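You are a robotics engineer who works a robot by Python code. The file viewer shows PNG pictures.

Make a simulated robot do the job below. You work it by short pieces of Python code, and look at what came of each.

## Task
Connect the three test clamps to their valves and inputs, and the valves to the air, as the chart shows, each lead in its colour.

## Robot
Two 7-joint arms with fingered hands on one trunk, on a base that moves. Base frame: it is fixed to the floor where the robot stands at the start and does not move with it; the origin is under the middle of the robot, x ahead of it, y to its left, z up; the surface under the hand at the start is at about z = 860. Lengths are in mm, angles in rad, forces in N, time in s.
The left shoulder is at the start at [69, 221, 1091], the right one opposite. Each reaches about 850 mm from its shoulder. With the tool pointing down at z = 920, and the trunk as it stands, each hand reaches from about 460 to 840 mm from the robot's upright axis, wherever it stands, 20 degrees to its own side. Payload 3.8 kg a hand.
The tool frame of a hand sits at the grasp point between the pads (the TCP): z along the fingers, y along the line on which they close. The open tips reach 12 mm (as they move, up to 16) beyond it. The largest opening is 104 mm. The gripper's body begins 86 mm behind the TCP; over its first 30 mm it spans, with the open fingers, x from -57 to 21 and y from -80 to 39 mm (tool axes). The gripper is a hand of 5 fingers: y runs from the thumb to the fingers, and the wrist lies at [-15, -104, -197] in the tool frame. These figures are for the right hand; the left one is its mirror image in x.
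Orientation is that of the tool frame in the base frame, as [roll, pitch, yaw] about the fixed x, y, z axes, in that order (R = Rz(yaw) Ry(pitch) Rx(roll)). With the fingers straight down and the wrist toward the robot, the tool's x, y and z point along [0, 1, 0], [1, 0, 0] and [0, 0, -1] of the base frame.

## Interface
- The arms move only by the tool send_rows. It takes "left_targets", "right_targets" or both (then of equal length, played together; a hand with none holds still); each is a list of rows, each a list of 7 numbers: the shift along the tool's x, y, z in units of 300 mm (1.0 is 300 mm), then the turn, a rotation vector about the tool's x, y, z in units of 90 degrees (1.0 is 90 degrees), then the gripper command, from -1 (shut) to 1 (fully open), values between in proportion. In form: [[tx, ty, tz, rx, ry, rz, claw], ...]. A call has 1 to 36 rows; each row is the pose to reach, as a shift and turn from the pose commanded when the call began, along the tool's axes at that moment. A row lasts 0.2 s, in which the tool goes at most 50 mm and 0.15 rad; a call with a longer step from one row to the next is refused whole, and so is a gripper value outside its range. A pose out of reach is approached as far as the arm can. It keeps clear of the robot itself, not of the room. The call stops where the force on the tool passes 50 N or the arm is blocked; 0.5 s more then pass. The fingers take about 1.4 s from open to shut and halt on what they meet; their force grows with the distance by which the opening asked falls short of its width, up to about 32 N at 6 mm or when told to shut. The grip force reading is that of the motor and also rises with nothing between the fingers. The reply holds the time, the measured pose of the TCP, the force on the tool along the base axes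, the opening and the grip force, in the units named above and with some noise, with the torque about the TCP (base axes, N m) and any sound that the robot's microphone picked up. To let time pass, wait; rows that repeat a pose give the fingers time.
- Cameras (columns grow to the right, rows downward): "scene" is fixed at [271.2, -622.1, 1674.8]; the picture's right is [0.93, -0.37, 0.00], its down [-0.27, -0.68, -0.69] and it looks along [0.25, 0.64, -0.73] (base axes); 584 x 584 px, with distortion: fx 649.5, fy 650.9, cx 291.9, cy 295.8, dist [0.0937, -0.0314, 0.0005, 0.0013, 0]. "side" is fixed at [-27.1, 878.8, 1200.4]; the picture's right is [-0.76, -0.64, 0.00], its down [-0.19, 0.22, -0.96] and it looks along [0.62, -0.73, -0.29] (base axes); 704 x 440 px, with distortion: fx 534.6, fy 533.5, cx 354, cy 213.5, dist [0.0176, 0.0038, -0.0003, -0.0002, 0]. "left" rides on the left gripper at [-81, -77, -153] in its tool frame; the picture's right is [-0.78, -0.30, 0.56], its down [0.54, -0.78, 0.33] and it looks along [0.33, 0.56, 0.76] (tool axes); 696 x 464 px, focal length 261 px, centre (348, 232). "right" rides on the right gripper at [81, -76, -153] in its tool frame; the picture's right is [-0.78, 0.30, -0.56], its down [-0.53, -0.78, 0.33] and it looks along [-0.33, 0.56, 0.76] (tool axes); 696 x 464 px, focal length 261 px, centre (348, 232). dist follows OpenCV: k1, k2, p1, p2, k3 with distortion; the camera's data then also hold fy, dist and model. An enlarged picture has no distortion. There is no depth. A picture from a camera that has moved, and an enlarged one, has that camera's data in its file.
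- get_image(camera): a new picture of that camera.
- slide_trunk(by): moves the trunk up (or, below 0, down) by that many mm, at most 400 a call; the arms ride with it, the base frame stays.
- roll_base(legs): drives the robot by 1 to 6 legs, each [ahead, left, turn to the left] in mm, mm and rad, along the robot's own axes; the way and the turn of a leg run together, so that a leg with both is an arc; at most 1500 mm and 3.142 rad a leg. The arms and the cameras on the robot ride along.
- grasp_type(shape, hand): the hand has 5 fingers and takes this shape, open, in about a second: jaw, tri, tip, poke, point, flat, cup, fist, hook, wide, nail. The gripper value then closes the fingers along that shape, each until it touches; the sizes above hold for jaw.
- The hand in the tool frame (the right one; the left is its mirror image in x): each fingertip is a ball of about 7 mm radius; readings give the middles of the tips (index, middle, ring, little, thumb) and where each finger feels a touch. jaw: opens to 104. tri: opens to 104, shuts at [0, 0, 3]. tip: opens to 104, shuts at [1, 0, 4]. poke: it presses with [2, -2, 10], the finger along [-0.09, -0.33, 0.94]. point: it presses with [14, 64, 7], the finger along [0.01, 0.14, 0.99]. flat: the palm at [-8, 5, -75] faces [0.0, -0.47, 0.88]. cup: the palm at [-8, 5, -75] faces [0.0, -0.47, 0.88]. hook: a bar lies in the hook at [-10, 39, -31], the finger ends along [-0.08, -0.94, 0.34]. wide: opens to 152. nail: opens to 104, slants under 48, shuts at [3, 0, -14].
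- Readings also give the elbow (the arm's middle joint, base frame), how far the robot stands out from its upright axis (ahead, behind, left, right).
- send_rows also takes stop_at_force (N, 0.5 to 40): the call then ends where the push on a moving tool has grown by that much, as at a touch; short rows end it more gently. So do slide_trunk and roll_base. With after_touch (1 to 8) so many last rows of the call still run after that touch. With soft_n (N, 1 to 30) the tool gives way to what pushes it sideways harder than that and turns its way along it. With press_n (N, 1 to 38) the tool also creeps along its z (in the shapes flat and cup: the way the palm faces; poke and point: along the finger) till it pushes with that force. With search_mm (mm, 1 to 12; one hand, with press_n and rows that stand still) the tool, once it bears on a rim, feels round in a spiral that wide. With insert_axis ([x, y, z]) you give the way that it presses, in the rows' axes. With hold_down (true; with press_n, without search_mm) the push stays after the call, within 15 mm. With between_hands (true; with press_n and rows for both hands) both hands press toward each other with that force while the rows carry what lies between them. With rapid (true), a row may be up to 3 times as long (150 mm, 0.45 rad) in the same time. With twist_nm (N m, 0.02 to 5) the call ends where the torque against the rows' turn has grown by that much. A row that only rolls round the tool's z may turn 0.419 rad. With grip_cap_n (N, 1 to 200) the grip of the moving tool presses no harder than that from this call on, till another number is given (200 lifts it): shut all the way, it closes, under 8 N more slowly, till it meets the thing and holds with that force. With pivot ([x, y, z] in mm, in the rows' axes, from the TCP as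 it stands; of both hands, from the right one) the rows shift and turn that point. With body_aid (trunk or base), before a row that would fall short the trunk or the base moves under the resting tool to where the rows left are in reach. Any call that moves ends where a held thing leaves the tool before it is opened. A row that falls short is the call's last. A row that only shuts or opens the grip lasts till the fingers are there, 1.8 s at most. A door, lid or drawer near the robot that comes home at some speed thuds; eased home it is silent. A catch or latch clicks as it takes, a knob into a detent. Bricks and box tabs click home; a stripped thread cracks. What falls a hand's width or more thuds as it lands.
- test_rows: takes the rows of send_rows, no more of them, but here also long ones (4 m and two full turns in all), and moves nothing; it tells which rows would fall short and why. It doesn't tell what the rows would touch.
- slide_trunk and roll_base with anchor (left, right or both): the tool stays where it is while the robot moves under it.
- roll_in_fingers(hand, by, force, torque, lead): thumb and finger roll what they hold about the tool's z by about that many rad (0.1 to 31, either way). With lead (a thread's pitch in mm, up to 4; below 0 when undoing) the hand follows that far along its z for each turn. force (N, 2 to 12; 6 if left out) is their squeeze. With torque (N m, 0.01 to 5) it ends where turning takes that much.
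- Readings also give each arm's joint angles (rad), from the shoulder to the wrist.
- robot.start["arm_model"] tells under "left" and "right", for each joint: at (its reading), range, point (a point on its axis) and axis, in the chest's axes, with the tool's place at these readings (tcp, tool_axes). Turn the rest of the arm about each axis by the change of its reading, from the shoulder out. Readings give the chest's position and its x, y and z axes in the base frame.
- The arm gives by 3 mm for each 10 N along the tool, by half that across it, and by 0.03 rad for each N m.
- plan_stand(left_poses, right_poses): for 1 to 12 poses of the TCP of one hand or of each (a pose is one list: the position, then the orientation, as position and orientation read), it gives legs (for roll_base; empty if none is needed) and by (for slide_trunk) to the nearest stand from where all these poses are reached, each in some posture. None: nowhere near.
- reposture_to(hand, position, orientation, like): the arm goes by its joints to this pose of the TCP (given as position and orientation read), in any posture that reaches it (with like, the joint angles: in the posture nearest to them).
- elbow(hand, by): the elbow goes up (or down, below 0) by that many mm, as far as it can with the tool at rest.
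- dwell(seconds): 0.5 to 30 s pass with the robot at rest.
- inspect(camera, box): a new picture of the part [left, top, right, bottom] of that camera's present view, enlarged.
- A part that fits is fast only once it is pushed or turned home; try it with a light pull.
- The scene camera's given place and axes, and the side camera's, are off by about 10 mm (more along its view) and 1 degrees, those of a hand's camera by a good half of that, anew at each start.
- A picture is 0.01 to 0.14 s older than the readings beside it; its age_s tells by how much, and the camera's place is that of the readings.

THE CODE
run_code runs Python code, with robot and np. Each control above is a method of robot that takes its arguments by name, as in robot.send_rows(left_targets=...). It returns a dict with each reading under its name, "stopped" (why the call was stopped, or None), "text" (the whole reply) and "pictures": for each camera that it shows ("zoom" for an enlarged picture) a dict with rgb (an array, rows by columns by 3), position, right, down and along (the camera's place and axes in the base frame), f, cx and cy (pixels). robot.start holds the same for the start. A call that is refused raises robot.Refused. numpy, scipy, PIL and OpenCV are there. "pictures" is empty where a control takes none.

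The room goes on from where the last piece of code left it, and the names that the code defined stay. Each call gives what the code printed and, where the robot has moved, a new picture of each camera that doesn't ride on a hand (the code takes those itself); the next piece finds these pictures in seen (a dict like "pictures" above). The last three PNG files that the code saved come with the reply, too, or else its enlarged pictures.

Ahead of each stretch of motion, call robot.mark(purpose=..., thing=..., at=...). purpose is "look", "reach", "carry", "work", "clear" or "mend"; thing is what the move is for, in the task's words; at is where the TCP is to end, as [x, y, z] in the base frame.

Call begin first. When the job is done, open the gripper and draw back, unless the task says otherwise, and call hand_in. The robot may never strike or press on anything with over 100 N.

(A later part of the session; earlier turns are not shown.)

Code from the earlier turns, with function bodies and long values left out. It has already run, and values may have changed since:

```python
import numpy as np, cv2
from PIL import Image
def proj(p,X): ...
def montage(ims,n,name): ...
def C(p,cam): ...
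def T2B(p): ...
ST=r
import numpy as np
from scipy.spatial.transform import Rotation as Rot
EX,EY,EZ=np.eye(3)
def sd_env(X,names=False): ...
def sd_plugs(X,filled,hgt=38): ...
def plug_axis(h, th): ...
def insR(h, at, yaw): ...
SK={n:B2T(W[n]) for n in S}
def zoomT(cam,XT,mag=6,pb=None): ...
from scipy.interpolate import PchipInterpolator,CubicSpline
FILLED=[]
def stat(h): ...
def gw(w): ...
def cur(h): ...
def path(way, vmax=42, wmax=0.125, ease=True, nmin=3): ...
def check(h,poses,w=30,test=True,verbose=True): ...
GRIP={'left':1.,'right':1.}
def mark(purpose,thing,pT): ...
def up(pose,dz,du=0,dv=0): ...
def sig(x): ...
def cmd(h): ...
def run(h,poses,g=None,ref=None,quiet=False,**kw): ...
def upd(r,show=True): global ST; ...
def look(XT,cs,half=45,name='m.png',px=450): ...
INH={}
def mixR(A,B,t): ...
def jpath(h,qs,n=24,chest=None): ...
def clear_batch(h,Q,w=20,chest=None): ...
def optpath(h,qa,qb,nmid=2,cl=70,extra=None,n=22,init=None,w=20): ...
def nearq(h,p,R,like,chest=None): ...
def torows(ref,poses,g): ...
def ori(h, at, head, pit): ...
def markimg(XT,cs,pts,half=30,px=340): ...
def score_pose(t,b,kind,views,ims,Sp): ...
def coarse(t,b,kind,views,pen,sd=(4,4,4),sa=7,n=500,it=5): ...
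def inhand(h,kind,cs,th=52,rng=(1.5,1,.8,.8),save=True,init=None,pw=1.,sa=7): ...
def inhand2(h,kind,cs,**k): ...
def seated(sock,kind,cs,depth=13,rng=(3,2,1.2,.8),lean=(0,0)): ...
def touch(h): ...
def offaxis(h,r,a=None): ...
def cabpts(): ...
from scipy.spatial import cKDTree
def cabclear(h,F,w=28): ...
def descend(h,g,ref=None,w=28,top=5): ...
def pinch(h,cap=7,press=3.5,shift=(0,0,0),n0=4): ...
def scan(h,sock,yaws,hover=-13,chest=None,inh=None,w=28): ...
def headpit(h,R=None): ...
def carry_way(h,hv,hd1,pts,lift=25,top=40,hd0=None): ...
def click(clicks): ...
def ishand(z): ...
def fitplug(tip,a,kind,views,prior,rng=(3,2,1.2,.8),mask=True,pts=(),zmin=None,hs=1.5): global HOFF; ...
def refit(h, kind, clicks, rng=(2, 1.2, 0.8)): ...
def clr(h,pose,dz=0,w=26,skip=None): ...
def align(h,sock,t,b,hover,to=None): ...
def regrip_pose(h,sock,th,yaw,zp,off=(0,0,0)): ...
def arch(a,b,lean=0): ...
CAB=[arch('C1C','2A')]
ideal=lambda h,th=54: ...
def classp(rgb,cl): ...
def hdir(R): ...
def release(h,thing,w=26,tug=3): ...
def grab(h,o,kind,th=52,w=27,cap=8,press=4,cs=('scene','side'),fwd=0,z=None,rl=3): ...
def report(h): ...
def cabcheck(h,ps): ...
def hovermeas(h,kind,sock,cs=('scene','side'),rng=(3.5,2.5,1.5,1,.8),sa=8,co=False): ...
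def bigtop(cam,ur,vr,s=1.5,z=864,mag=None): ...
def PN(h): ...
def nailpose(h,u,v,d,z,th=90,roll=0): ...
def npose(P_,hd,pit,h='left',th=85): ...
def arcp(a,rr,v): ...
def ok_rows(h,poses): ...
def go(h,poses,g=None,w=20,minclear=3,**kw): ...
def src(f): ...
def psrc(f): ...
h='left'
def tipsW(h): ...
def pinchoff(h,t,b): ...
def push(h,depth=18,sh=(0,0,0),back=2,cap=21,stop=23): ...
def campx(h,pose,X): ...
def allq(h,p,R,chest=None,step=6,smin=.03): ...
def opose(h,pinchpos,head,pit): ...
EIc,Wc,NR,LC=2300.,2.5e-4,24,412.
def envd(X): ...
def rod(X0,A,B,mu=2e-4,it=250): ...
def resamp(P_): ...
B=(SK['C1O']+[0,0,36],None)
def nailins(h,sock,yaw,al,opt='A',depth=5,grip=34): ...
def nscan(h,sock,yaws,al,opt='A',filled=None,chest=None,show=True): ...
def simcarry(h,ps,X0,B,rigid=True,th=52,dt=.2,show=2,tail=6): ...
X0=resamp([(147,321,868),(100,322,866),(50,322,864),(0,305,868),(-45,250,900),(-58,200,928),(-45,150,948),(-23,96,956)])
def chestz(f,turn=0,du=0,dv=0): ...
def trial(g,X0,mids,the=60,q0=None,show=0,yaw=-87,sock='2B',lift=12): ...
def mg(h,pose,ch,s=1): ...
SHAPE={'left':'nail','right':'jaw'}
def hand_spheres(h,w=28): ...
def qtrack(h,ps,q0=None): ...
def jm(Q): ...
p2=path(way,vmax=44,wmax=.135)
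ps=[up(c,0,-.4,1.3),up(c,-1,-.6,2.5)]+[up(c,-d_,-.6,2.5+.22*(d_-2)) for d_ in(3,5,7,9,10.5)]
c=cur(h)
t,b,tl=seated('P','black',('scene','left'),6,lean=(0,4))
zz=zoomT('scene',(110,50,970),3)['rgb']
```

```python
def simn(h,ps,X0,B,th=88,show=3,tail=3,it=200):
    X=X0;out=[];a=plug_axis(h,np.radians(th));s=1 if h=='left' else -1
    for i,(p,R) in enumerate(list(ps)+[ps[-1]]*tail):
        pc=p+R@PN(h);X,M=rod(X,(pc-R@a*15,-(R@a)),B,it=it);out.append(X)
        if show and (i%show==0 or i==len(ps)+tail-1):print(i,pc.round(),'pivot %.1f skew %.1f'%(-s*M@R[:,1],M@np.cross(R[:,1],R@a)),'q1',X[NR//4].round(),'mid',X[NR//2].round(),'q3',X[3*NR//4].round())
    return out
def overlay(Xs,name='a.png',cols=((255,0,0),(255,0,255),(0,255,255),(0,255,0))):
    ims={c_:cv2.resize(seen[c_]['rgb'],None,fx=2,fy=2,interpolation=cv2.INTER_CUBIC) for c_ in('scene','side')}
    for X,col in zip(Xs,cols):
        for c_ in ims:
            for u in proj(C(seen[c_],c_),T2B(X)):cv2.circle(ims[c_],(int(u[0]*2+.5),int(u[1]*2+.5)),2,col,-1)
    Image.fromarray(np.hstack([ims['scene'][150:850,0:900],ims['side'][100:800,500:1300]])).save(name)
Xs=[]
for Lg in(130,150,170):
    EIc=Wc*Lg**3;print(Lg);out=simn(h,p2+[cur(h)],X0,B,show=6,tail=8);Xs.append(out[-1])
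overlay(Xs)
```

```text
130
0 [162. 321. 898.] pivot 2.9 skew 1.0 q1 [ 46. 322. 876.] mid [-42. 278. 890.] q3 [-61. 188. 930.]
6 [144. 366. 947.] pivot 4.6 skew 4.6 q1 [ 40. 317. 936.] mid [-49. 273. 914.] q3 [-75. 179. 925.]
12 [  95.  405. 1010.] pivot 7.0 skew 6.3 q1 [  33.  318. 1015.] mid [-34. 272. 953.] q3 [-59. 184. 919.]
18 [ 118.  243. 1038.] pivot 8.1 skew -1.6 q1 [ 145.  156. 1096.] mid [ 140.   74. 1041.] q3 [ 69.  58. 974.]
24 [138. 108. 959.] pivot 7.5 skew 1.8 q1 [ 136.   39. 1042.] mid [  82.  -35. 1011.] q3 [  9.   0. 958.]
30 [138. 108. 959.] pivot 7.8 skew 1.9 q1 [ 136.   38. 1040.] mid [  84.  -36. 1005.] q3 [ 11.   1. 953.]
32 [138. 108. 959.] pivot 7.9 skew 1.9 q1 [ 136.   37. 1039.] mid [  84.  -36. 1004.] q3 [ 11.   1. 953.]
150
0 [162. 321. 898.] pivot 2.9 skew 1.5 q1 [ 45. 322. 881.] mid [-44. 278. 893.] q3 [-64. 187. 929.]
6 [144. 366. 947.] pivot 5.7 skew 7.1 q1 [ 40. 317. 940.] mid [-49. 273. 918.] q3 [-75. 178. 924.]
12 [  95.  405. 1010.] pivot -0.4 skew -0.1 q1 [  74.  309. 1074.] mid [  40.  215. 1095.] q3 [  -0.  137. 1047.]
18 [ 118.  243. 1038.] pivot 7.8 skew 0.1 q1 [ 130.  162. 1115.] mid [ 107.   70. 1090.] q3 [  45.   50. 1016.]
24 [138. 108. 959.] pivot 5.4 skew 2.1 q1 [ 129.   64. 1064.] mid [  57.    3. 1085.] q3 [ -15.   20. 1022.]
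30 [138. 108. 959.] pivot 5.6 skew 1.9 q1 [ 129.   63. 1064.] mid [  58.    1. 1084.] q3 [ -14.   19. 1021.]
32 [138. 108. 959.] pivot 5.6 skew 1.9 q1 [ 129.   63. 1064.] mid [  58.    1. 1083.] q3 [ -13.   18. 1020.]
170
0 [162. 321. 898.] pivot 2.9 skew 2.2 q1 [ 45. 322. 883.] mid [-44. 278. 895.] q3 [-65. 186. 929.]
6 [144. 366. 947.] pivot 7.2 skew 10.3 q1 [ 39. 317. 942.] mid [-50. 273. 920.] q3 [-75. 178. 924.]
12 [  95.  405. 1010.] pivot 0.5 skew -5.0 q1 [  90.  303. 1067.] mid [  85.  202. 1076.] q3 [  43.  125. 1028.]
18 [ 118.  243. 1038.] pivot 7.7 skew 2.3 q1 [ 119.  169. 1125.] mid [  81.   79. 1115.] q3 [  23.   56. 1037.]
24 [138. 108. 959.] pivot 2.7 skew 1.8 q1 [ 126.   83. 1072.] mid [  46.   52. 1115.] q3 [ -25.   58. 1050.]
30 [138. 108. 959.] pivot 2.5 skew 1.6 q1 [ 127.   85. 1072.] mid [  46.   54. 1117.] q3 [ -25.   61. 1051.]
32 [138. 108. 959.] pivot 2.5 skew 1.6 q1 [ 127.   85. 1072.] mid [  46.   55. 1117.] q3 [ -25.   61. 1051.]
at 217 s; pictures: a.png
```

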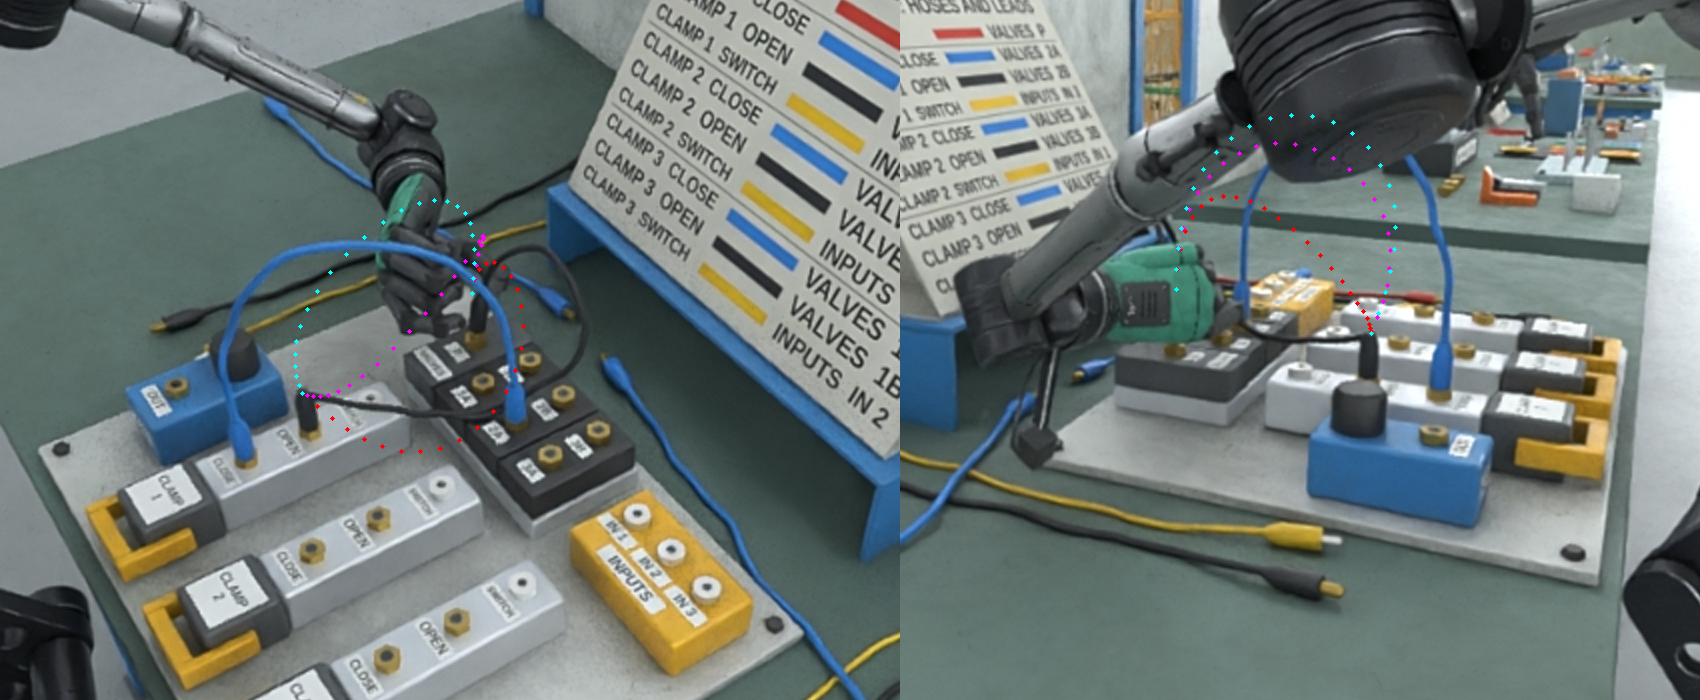

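```python
def setobs():
    global OBT;pts=[]
    for c_ in CAB:
        t_=np.r_[0,np.cumsum(np.linalg.norm(np.diff(c_,axis=0),axis=1))];pts.append(PchipInterpolator(t_,c_)(np.arange(0,t_[-1],3)))
    OBT=cKDTree(np.concatenate(pts))
setobs()
def envd(X):
    d=np.minimum(sd_env(X),OBT.query(X)[0]-8)
    if FILLED:d=np.minimum(d,sd_plugs(X,FILLED,34)-2)
    return d
Xs=[]
for Lg in(115,130,145):
    EIc=Wc*Lg**3;print(Lg);out=simn(h,[q for a_,b_ in zip(p2[:-1],p2[1:]) for q in(a_,((a_[0]+b_[0])/2,mixR(a_[1],b_[1],.5)))]+[p2[-1],up(cur(h),15),cur(h)],X0,B,show=99,tail=8,it=120);Xs.append(out[-1])
    X=resamp(arch('2A','C1C',.1));sv=CAB[:];CAB[:]=[np.array([[0,0,0.],[0,0,10]])];setobs()
    for k in range(25):X,M=rod(X,(SK['2A']+[0,0,36],EZ),(SK['C1C']+[0,0,36],None),mu=1e-5)
    CAB[:]=sv;setobs();print('   blue arch mid',X[NR//2].round(),'vs',CAB[0][7].round())
overlay(Xs)
```

```text
115
0 [162. 321. 898.] pivot 2.9 skew 0.7 q1 [ 47. 322. 870.] mid [-40. 277. 881.] q3 [-57. 189. 925.]
56 [138. 108. 959.] pivot -7.2 skew -2.3 q1 [ 132.  175. 1031.] mid [ 84. 235. 973.] q3 [ 14. 186. 926.]
   blue arch mid [-14. -71. 963.] vs [  19.   51. 1114.]
130
0 [162. 321. 898.] pivot 2.9 skew 1.0 q1 [ 46. 322. 876.] mid [-42. 278. 890.] q3 [-61. 188. 930.]
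56 [138. 108. 959.] pivot 7.9 skew 1.9 q1 [ 136.   37. 1039.] mid [  84.  -36. 1004.] q3 [ 11.   1. 953.]
   blue arch mid [ -18.  -63. 1024.] vs [  19.   51. 1114.]
145
0 [162. 321. 898.] pivot 2.8 skew 1.3 q1 [ 45. 322. 880.] mid [-44. 278. 893.] q3 [-63. 187. 929.]
56 [138. 108. 959.] pivot 6.5 skew 2.0 q1 [ 131.   56. 1059.] mid [  64.  -14. 1065.] q3 [  -7.    8. 1004.]
   blue arch mid [   3.   12. 1102.] vs [  19.   51. 1114.]
at 217 s; pictures: a.png
```

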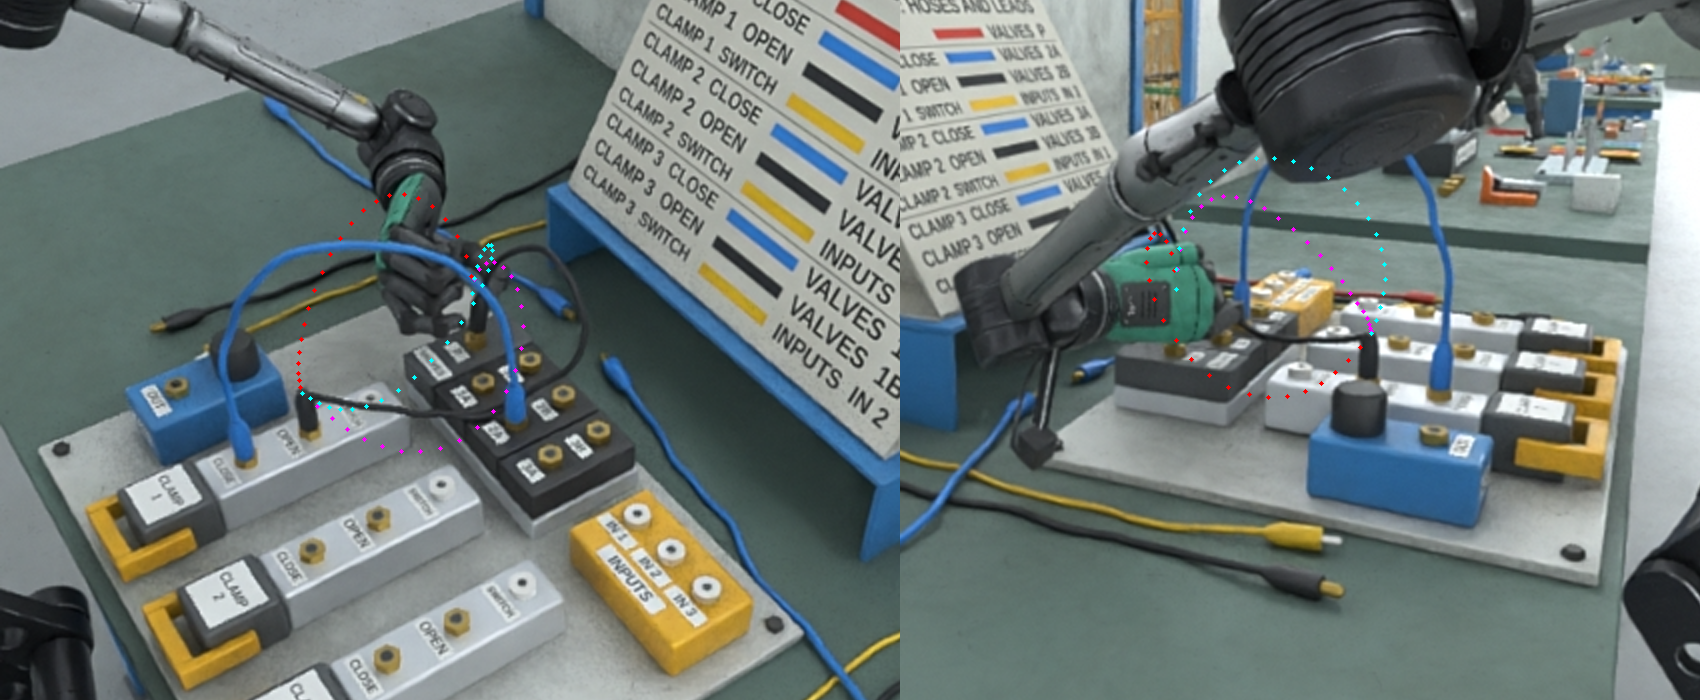

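```python
EIc=Wc*150**3
def envd(X):
    d=np.minimum(sd_env(X),OBT.query(X)[0]-13)
    if FILLED:d=np.minimum(d,sd_plugs(X,FILLED,34)-4)
    return d
def tpose(h,pos,yaw,lean=0,ldir=0,th=None,pt=None):
    a=INH[h][1] if th is None else plug_axis(h,np.radians(th));R=insR(h,a,np.radians(yaw));ld=np.radians(ldir)
    R=Rot.from_rotvec(np.radians(lean)*np.array([-np.sin(ld),np.cos(ld),0])).as_matrix()@R
    pt=pt if pt is not None else (PN(h) if SHAPE[h]=='nail' else np.array([0,-1.5,3.8]));return np.array(pos,float)-R@pt,R
Xc=resamp([(143,107,970),(155,98,1015),(185,70,1040),(208,45,1000),(197,27,955),(160,26,935),(116,24,932),(60,50,935),(-23,96,956)])
for k in range(8):Xc,M=rod(Xc,(SK['P']+[7,0,43],np.array([.17,0,.985])),B)
print(M,Xc[::3].round());c=cur(h)
for mids in([((139,125,1000),-72,8,230),((140,215,1045),-72,28,175),((139,150,1020),-72,16,150)],[((139,125,1000),-72,8,230),((140,260,1050),-72,30,190),((139,160,1020),-72,16,150)],[((139,115,1000),-72,5,180),((139,150,1040),-72,30,130),((139,125,1015),-72,16,140)]):
    way=[c,up(c,12)]+[tpose(h,*m,th=87) for m in mids]+[tpose(h,SK['P']+[0,0,48],-72,5,-90,87)];p2=path(way,vmax=30,wmax=.1);print(len(p2));check(h,p2,15,test=False)
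    out=simn(h,p2,Xc,B,87,show=3,tail=9,it=150)
overlay([Xc,out[-1]])
```

```text
[ 9.17  7.45 -1.58] [[ 146.  107.  969.]
 [ 164.   90. 1012.]
 [ 184.   45. 1020.]
 [ 179.    9.  987.]
 [ 149.    6.  946.]
 [ 107.   25.  924.]
 [  61.   48.  922.]
 [  18.   73.  935.]
 [ -23.   96.  956.]]
15
15 rows; min: hand 23@0, plugs 76@14, arm 82@0, other 473@0, body 268@0, joint% 51@7 table  jump 0.10 qend [1.25, 0.97, -1.74, 1.24, -0.06, 1.33, -0.44]
0 [138. 108. 967.] pivot 12.0 skew -4.2 q1 [ 171.   40. 1031.] mid [146.   6. 950.] q3 [ 61.  50. 921.]
3 [ 139.  149. 1017.] pivot 11.2 skew -1.7 q1 [ 141.   81. 1094.] mid [ 132.   20. 1023.] q3 [ 64.  43. 955.]
6 [ 140.  213. 1045.] pivot -2.6 skew 4.7 q1 [  60.  216. 1127.] mid [ -35.  192. 1116.] q3 [ -66.  143. 1036.]
9 [ 139.  158. 1024.] pivot -5.7 skew 3.5 q1 [  76.  189. 1113.] mid [ -20.  205. 1102.] q3 [ -60.  163. 1023.]
12 [139. 114. 988.] pivot -2.8 skew 1.6 q1 [ 106.  122. 1098.] mid [  14.  135. 1127.] q3 [ -46.  124. 1051.]
15 [139. 107. 974.] pivot -0.5 skew 1.5 q1 [ 117.   96. 1087.] mid [  28.   90. 1127.] q3 [ -38.   91. 1056.]
18 [139. 107. 974.] pivot -0.3 skew 1.3 q1 [ 117.   96. 1087.] mid [  29.   88. 1128.] q3 [ -36.   90. 1056.]
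21 [139. 107. 974.] pivot -0.3 skew 1.2 q1 [ 117.   96. 1087.] mid [  30.   88. 1128.] q3 [ -36.   90. 1056.]
23 [139. 107. 974.] pivot -0.3 skew 1.2 q1 [ 117.   96. 1087.] mid [  30.   88. 1128.] q3 [ -36.   90. 1056.]
17
17 rows; min: hand 23@0, plugs 76@16, arm 82@0, other 473@0, body 268@0, joint% 48@8 table  jump 0.09 qend [1.33, 0.96, -1.86, 1.24, 0.01, 1.33, -0.48]
0 [138. 108. 967.] pivot 12.0 skew -4.2 q1 [ 171.   40. 1031.] mid [146.   6. 950.] q3 [ 61.  50. 921.]
3 [ 139.  155. 1017.] pivot 10.8 skew -1.8 q1 [ 141.   86. 1094.] mid [ 131.   21. 1026.] q3 [ 63.  42. 957.]
6 [ 140.  237. 1044.] pivot 0.4 skew 4.2 q1 [  72.  212. 1134.] mid [ -12.  159. 1134.] q3 [ -48.  113. 1054.]
9 [ 140.  227. 1042.] pivot -3.8 skew 5.7 q1 [  61.  231. 1123.] mid [ -34.  210. 1106.] q3 [ -64.  155. 1029.]
12 [ 139.  150. 1015.] pivot -5.6 skew 3.1 q1 [  83.  181. 1109.] mid [ -12.  200. 1105.] q3 [ -56.  162. 1026.]
15 [139. 109. 977.] pivot -0.6 skew 1.5 q1 [ 114.  101. 1091.] mid [  25.   94. 1129.] q3 [ -39.   93. 1056.]
18 [139. 107. 974.] pivot -0.4 skew 1.4 q1 [ 117.   96. 1087.] mid [  29.   89. 1128.] q3 [ -37.   91. 1056.]
21 [139. 107. 974.] pivot -0.3 skew 1.2 q1 [ 117.   96. 1087.] mid [  30.   88. 1128.] q3 [ -36.   90. 1056.]
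24 [139. 107. 974.] pivot -0.3 skew 1.2 q1 [ 117.   96. 1087.] mid [  30.   88. 1128.] q3 [ -36.   90. 1056.]
25 [139. 107. 974.] pivot -0.3 skew 1.2 q1 [ 117.   96. 1087.] mid [  30.   88. 1128.] q3 [ -36.   90. 1056.]
15
15 rows; min: hand 24@0, plugs 76@14, arm 77@7, other 473@0, body 268@0, joint% 36@7 table  jump 0.09 qend [1.29, 0.97, -1.8, 1.24, -0.03, 1.33, -0.46]
0 [138. 108. 967.] pivot 12.0 skew -4.2 q1 [ 171.   40. 1031.] mid [146.   6. 950.] q3 [ 61.  50. 921.]
3 [ 139.  123. 1013.] pivot 12.6 skew -2.1 q1 [ 149.   64. 1091.] mid [ 138.   14. 1013.] q3 [ 66.  47. 953.]
6 [ 139.  149. 1039.] pivot -6.8 skew 3.6 q1 [  74.  204. 1113.] mid [ -16.  230. 1084.] q3 [ -52.  179. 1008.]
9 [ 139.  128. 1019.] pivot -7.4 skew 1.9 q1 [  86.  180. 1104.] mid [  -1.  221. 1085.] q3 [ -46.  181. 1008.]
12 [139. 110. 985.] pivot -3.5 skew 1.2 q1 [ 108.  124. 1095.] mid [  17.  146. 1123.] q3 [ -43.  134. 1048.]
15 [139. 107. 974.] pivot -0.5 skew 1.4 q1 [ 117.   96. 1087.] mid [  28.   90. 1128.] q3 [ -38.   91. 1056.]
18 [139. 107. 974.] pivot -0.3 skew 1.3 q1 [ 117.   96. 1087.] mid [  29.   88. 1128.] q3 [ -36.   90. 1056.]
21 [139. 107. 974.] pivot -0.3 skew 1.2 q1 [ 117.   96. 1087.] mid [  30.   88. 1128.] q3 [ -36.   90. 1056.]
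23 [139. 107. 974.] pivot -0.3 skew 1.2 q1 [ 117.   96. 1087.] mid [  30.   88. 1128.] q3 [ -36.   90. 1056.]
at 217 s; pictures: a.png
```

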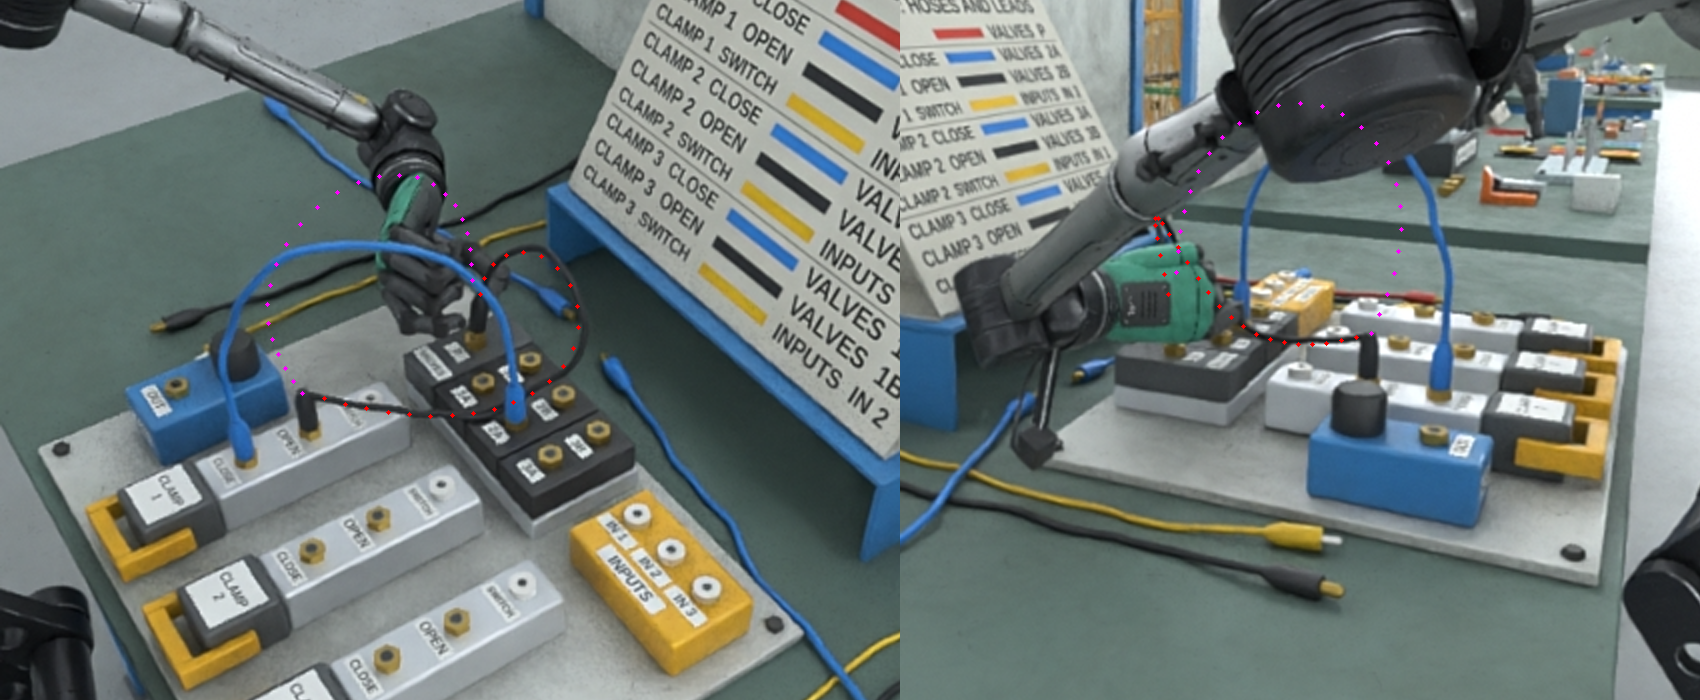

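```python
c=cur(h);mark('mend','black lead, curled cable',SK['P']+[0,0,48])
c2=(c[0]+[1.5,0.5,-1.5],c[1]);r=run(h,[c2,c2],g=[gw(25),-1],ref=c)
mids=[((139,125,1000),-72,8,230),((140,220,1045),-72,28,178),((139,150,1020),-72,17,150)]
if 'left_touch' in r['text'] and ST['left_grip_force']>9:
    way=[c2,up(c2,12)]+[tpose(h,*m,th=87) for m in mids]+[tpose(h,SK['P']+[0,0,46],-72,4,-90,87)];p2=path(way,vmax=30,wmax=.1)
    r=go(h,p2,g=-1);t,b=hovermeas(h,'black','P',co=True,sa=8)
```

```text
t 219.2 stopped: None
  > left_touch: [[-1.1, 3.6, -8.5], -, -, -, [-0.4, -11.4, -8.1]]
left pinch [145.65  90.99 957.66] w 7.2 gf 12.6 F [0.92 0.39 2.2 ] q [1.29, 0.92, -1.87, 1.16, 0.04, 1.38, -0.48] m 0.63 elbow [ -68.42  416.79 1182.4 ] armclear 74
   err [0.68 0.41 0.7 ] [ 0.17 -0.08 -0.01]
15 rows; min: hand 22@0, plugs 76@14, arm 81@0, other 473@0, body 266@0, joint% 51@7 table  jump 0.10 qend [1.28, 0.96, -1.79, 1.22, -0.01, 1.35, -0.48]
t 222.8 stopped: None
  > left_touch: [[0.1, 5.1, -7.0], -, -, -, [0.3, -10.4, -7.7]]
left pinch [144.69  89.89 970.83] w 6.5 gf 11.7 F [-0.39  0.09  0.4 ] q [1.34, 0.96, -1.9, 1.23, 0.04, 1.34, -0.51] m 0.67 elbow [ -75.34  421.78 1193.1 ] armclear 90
   err [ 0.44  0.78 -0.86] [ 0.44 -0.23 -0.01]
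in hand: theta 84.2 skew 6.9 pinch from tip 41.9 lateral -6.0 outward -0.5
tip-socket [4.83 3.06 2.05] lean [-5.51 -0.37] edges [22, 3, 18] sd [0.26 0.48 0.39 0.27 0.81] [array([-1.54,  0.45,  2.09])]
at 223 s; pictures: scene, side, m.png
```

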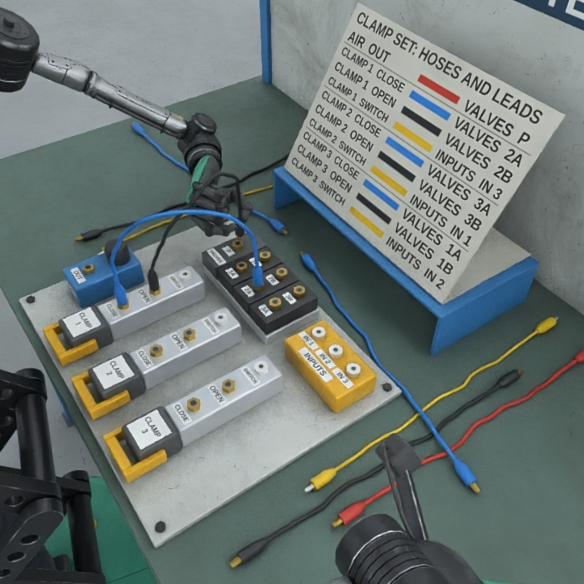

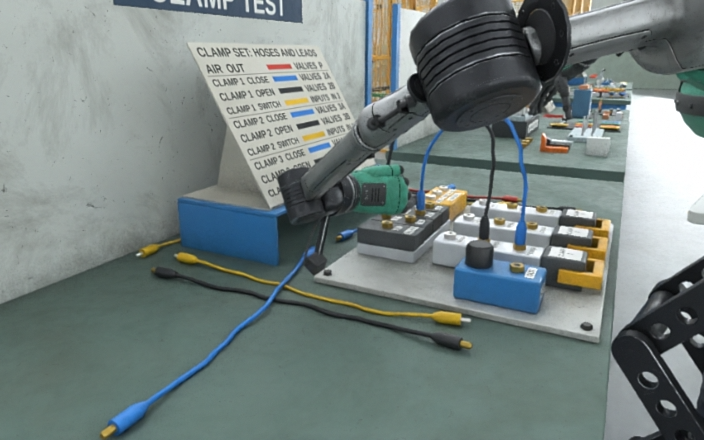

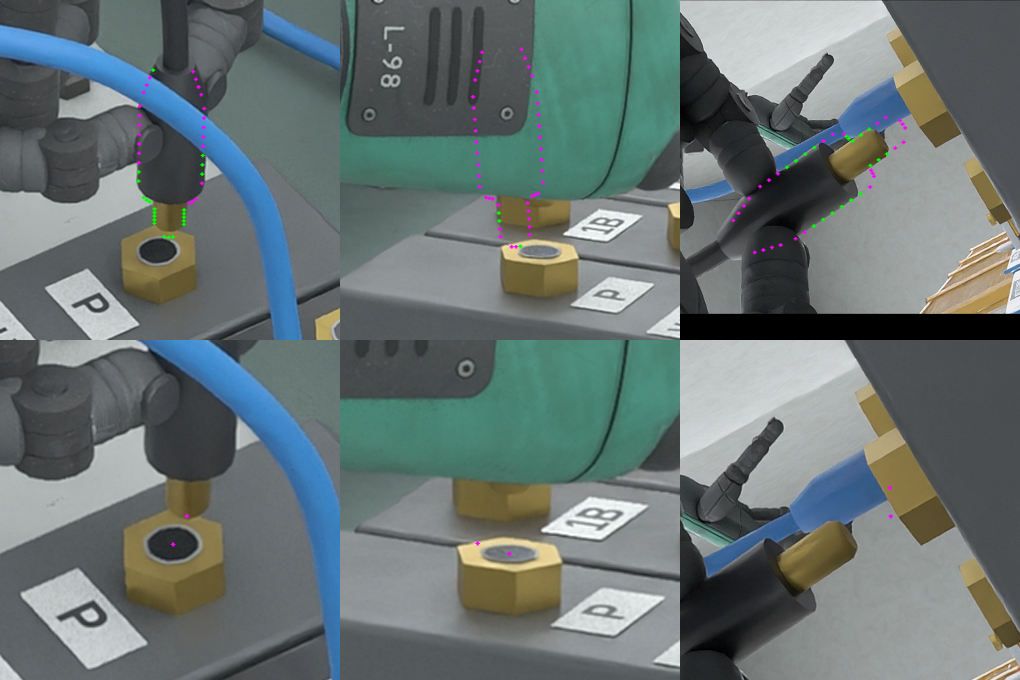

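```python
INH[h]=(PN(h)+[0,0,4]+plug_axis(h,np.radians(88))*34,plug_axis(h,np.radians(88)));print(ST[h+'_fingertips'])
t,b,tl=refit(h,'black',[(0,0,(169,228)),(1,0,(520,213)),(2,0,(882,143)),(0,49,(176,68)),(2,49,(722,243))],rng=(1.2,.8));print(t-SK['P']);report(h);montage(tl,3,'m.png')
```

```text
[[-3.3, 10.1, -11.8], [8.9, -3.7, -59.6], [24.4, -5.0, -65.7], [36.5, -6.4, -69.7], [-2.9, -16.6, -14.3]]
tip [142.81 106.36 933.31] lean [-2.43  4.67] theta 88.1 edges [18, 0, 29] sd [0.16 0.26 0.23 0.13 0.24] hand offset [array([0.53, 2.5 , 2.52])]
[ 3.74 -0.34  7.62]
in hand: theta 88.1 skew 2.5 pinch from tip 36.4 lateral -0.2 outward 4.2
at 223 s; pictures: m.png
```

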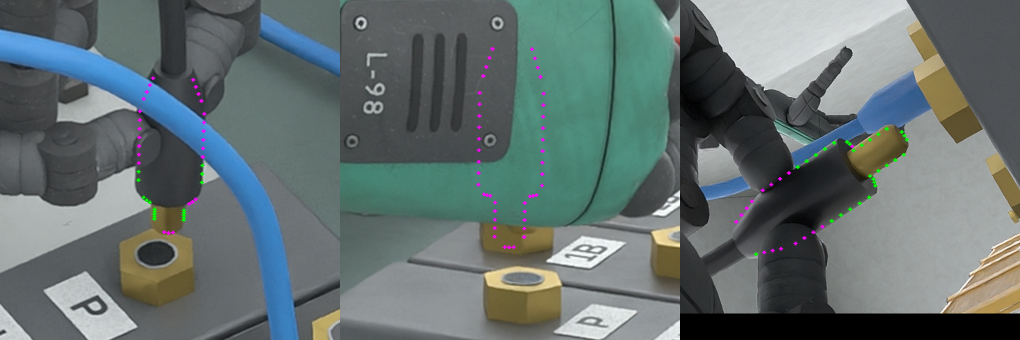

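```python
c=cur(h);mark('carry','black lead, stood in P for a new grip',c[0]+[-3,2,-16])
ps=[up(c,-2,-2,1),up(c,-5,-3.3,1.6)]+[up(c,-d_,-3.3,1.6+.12*(d_-5)) for d_ in(7.5,10,12.5,15,17,18.5)]
r=run(h,ps,g=-1,ref=c,stop_at_force=4.5)
t,b,tl=seated('P','black',('scene','left'),5.5,lean=(0,3));montage(tl+look(SK['P']+[0,0,15],('side',),35,None,340),3,'m.png')
```

```text
t 225.3 stopped: stopped in row 8 (left hand): the force on the tool changed by as much as was asked; the commanded pose now lies on the row's line, as far along as the tool got
  > left_touch: [[-1.3, 4.8, -8.7], -, -, -, [1.9, -9.6, -9.4]]
left pinch [140.82  92.17 956.63] w 6.4 gf 11.6 F [0.99 0.68 0.7 ] q [1.3, 0.94, -1.89, 1.2, 0.04, 1.35, -0.54] m 0.66 elbow [ -72.98  421.3  1183.2 ] armclear 74
   err [-0.57 -0.94  4.3 ] [-0.05 -0.12 -0.01]
P depth 4.0 lean [3.41 9.56] edges [24, 26] sd [0.44 0.81 0.81 0.21 0.89]
at 225 s; pictures: scene, side, m.png
```

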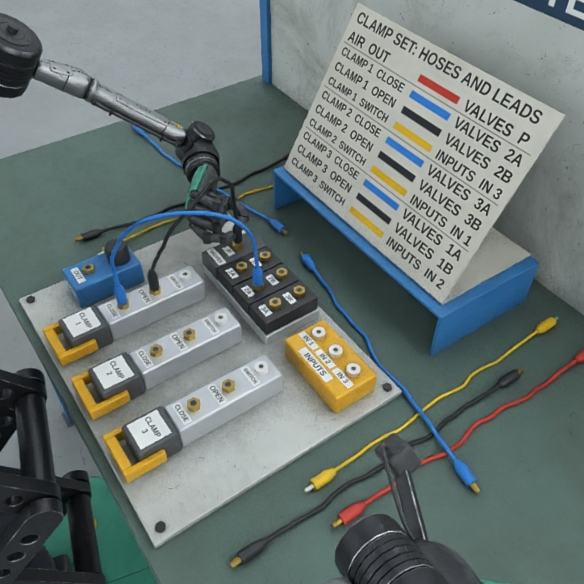

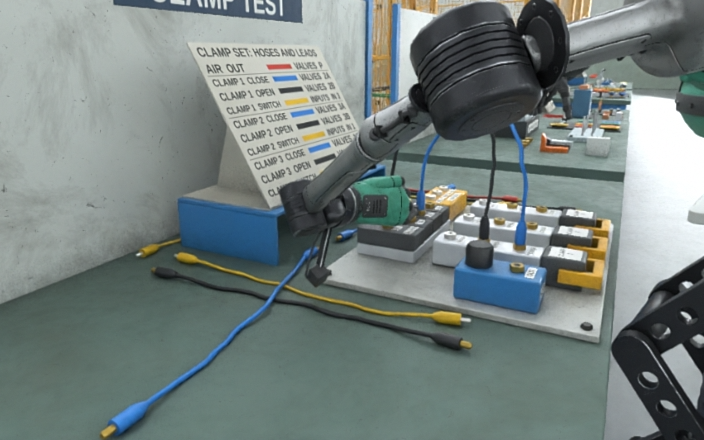

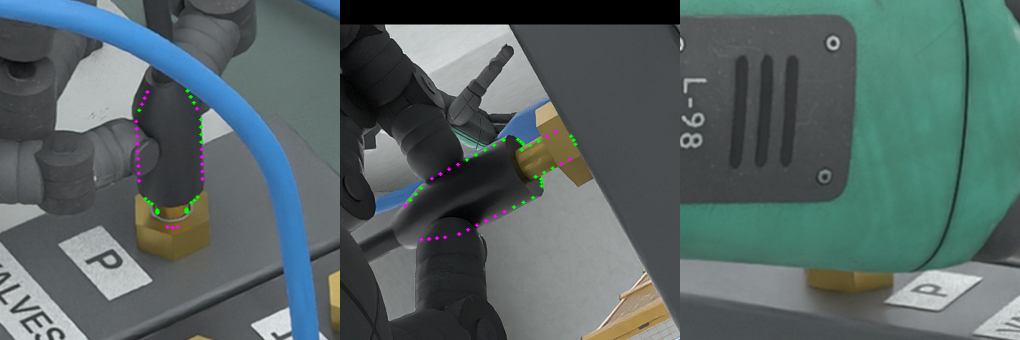

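```python
c=cur(h);ps=[up(c,-.7,.7,1.7),up(c,-1.5,1.3,3.4),up(c,-3,1.4,3.8),up(c,-4.2,1.4,3.8)]
r=run(h,ps,g=-1,ref=c,stop_at_force=5)
t,b,tl=seated('P','black',('scene','left'),5.5,lean=(0,3));montage(tl,2,'m.png')
```

```text
t 226.4 stopped: None
  > left_touch: [[-0.5, 5.3, -8.6], -, -, -, [1.9, -8.6, -8.5]]
left pinch [141.96  95.18 953.34] w 6.4 gf 12.2 F [-0.8  0.5  4.3] q [1.29, 0.93, -1.89, 1.18, 0.04, 1.37, -0.55] m 0.64 elbow [ -71.11  420.54 1179.1 ] armclear 70
   err [-0.25 -0.79  0.9 ] [-0.17  0.03 -0.11]
P depth 7.5 lean [-0.67 -3.44] edges [20, 18] sd [0.44 0.77 0.82 0.3  1.39]
at 227 s; pictures: scene, side, m.png
```

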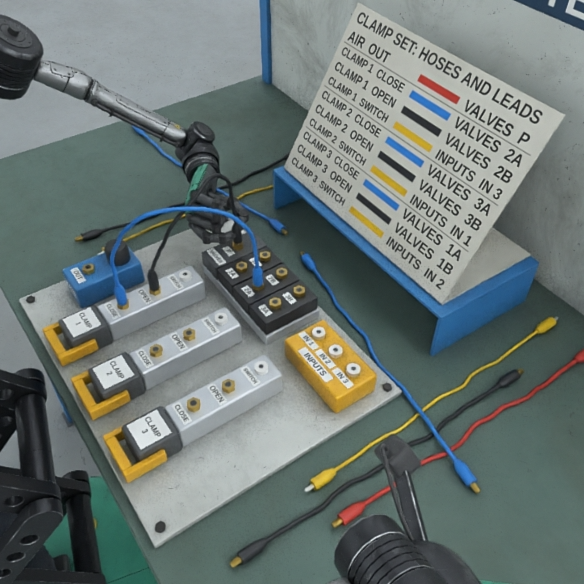

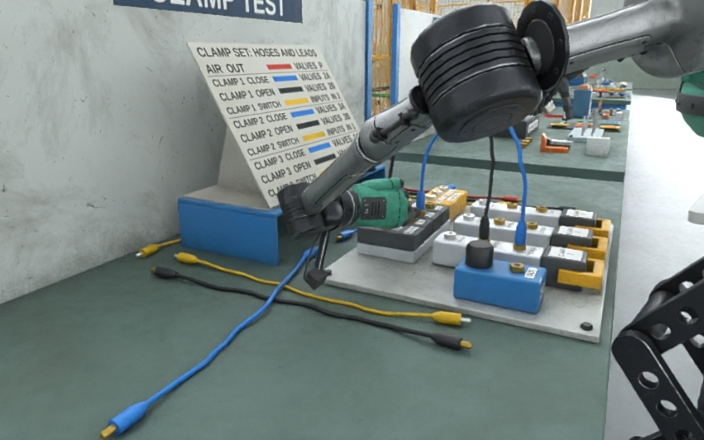

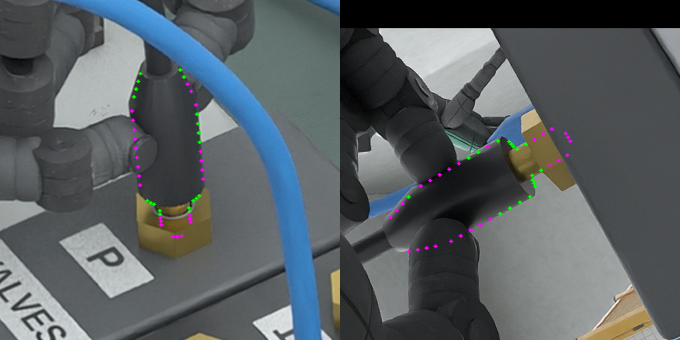

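```python
c=cur(h);SHAPE[h]='tip';g=regrip_pose(h,'P',54,-80,26.5);SHAPE[h]='nail';n=hdir(g[1]);pre=(g[0]-n*14+[0,0,3],g[1])
mark('reach','black lead, standing in P',g[0]);c1=up(c,1.8)
ps=[c1,c1]+path([c1,(c1[0]-n*14+[0,0,5],mixR(c[1],g[1],.25)),pre],vmax=14,wmax=.12)
r=run(h,ps,g=[-1]+[gw(30)]*(len(ps)-1),ref=c)
t,b,tl=seated('P','black',('scene','side','left'),6.3);montage(tl,3,'m.png')
```

```text
t 229.4 stopped: None
left pinch [136.33 120.75 952.16] w 30.4 gf 0.0 F [-0.34 -0.54  0.  ] q [1.58, 0.91, -2.04, 1.23, -0.3, 1.39, -0.04] m 0.52 elbow [ -55.99  409.54 1231.3 ] armclear 110
   err [ 1.09  0.92 -2.73] [0.02 0.06 0.25]
P depth 8.2 lean [-1.58 -1.85] edges [25, 21, 28] sd [0.11 0.2  0.22 0.24 0.47]
at 229 s; pictures: scene, side, m.png
```

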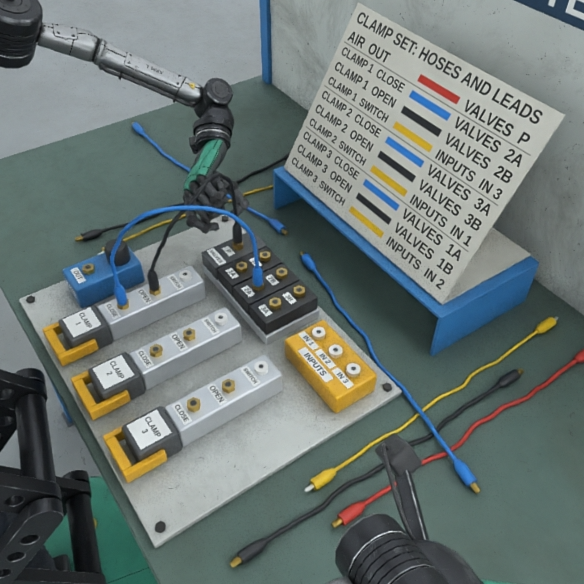

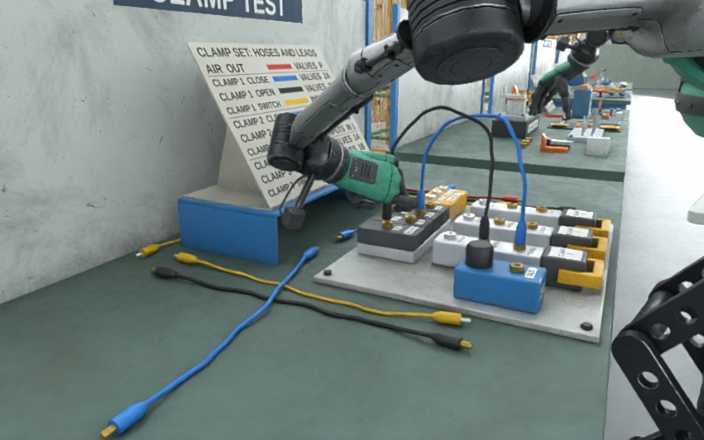

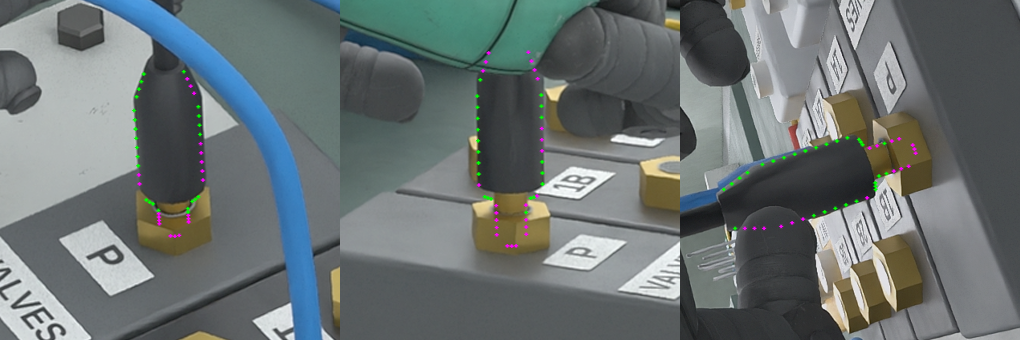

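```python
r=upd(robot.grasp_type(shape='tip',hand='left'));GRIP[h]=1.;SHAPE[h]='tip';INH[h]=ideal(h,54);stat(h)
c=cur(h);g=regrip_pose(h,'P',54,-82,26.5)
r=run(h,path([c,g],vmax=4,nmin=6),g=gw(26),ref=c)
t,b,tl=seated('P','black',('scene','side','left'),6.5);off_=pinchoff(h,t,b);I,T=tipsW(h)
montage(tl+markimg(SK['P']+[0,0,22],('scene','side','left'),[I,T,(I+T)/2],35),3,'m.png');print(HOFF)
```

```text
t 230.3 stopped: None
left pinch [135.92 120.75 951.87] w 97.4 gf 0.1 F [-0.73 -0.03  0.1 ] q [1.58, 0.91, -2.04, 1.23, -0.3, 1.39, -0.04] m 0.52 elbow [ -55.99  409.54 1231.3 ] armclear 110
t 232.1 stopped: None
left pinch [138.12 106.17 952.46] w 26.0 gf 0.1 F [ 0.17 -0.14  0.  ] q [1.57, 0.85, -2.03, 1.18, -0.3, 1.41, -0.04] m 0.53 elbow [ -48.64  396.21 1228.4 ] armclear 97
   err [0.47 0.07 0.57] [0.08 0.07 0.25]
P depth 8.3 lean [-0.95 -1.4 ] edges [23, 25, 24] sd [0.11 0.21 0.24 0.25 0.46]
tips beyond the axis 1.0, toward index 1.1, from tip 35.4, tilt -2.1
[array([0.07, 0.9 , 2.16])]
at 232 s; pictures: scene, side, m.png
```

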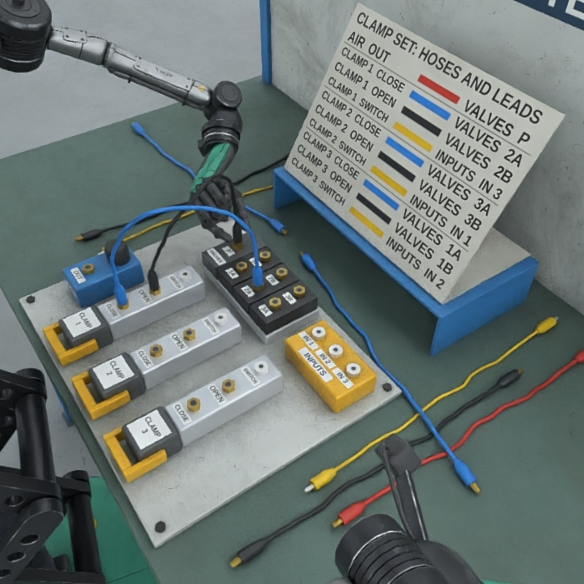

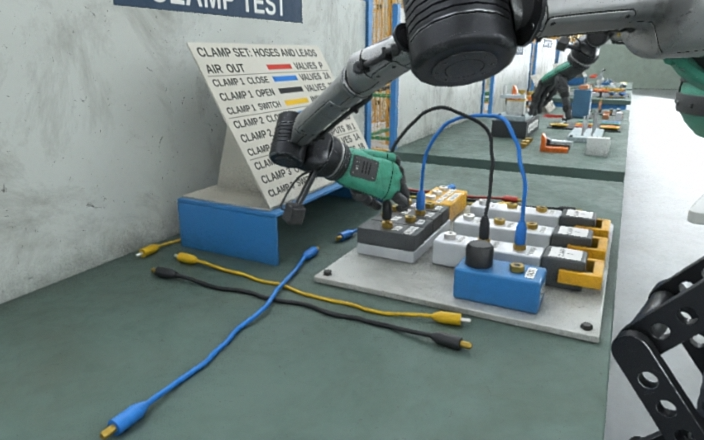

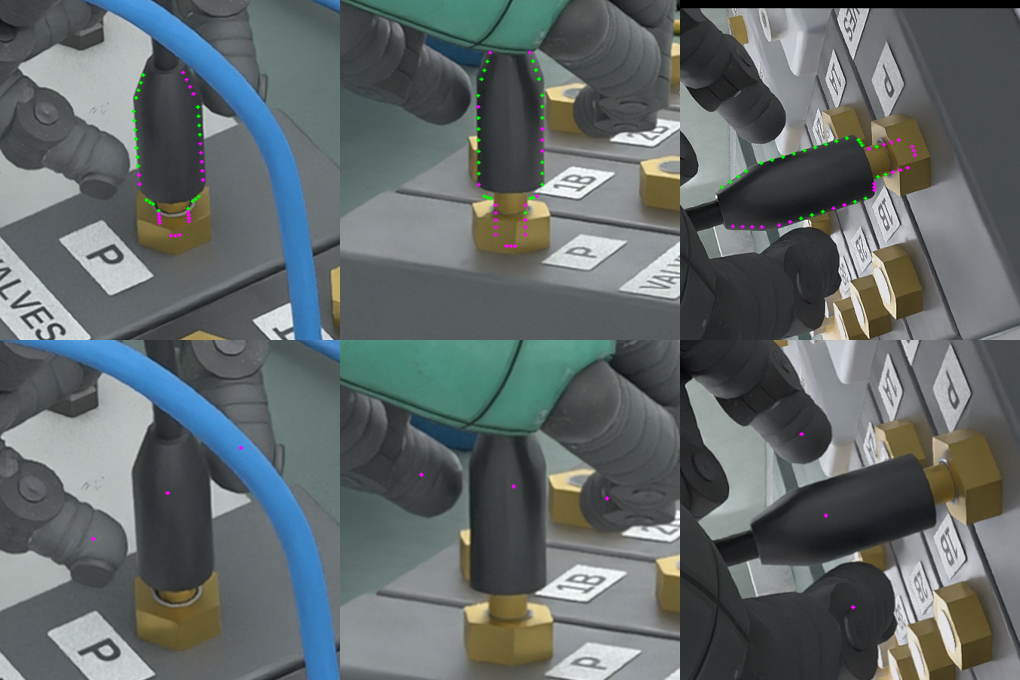

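```python
c=cur(h);I,T=tipsW(h);cl=(I-T)/np.linalg.norm(I-T);g=(c[0]-hdir(c[1])*2.3-cl*.8,c[1])
r=run(h,[g,g,g],g=[gw(26),gw(26),-1],ref=c,grip_cap_n=12);o_=offaxis(h,r)
t,b,tl=seated('P','black',('scene','side','left'),6.5);pinchoff(h,t,b);montage(tl,3,'m.png');print(HOFF)
```

```text
t 234.3 stopped: None
  > left_mean force: [0.17, 0.14, 0.37]
  > left_touch: [[-2.3, 6.7, 4.3], -, -, -, [0.2, -8.9, 3.0]]
  > right_mean force: [0.21, -0.15, 0.19]
left pinch [137.99 108.16 954.66] w 11.4 gf 12.4 F [ 0.9  -0.12  0.2 ] q [1.57, 0.86, -2.03, 1.18, -0.3, 1.42, -0.04] m 0.53 elbow [ -46.64  398.5  1227.8 ] armclear 99
   err [-0.59 -0.41  2.17] [0. 0. 0.]
   contact angles (+ outward) [-8. -3.] tips [-1.4 10.1  4.2] [  0.8 -13.8   2.9] gap 24.0
P depth 8.2 lean [-0.12 -3.03] edges [15, 14, 17] sd [0.16 0.25 0.24 0.33 0.66]
tips beyond the axis -0.7, toward index -0.9, from tip 37.1, tilt -6.0
[array([ 0.34,  1.02, -0.14])]
at 234 s; pictures: scene, side, m.png
```

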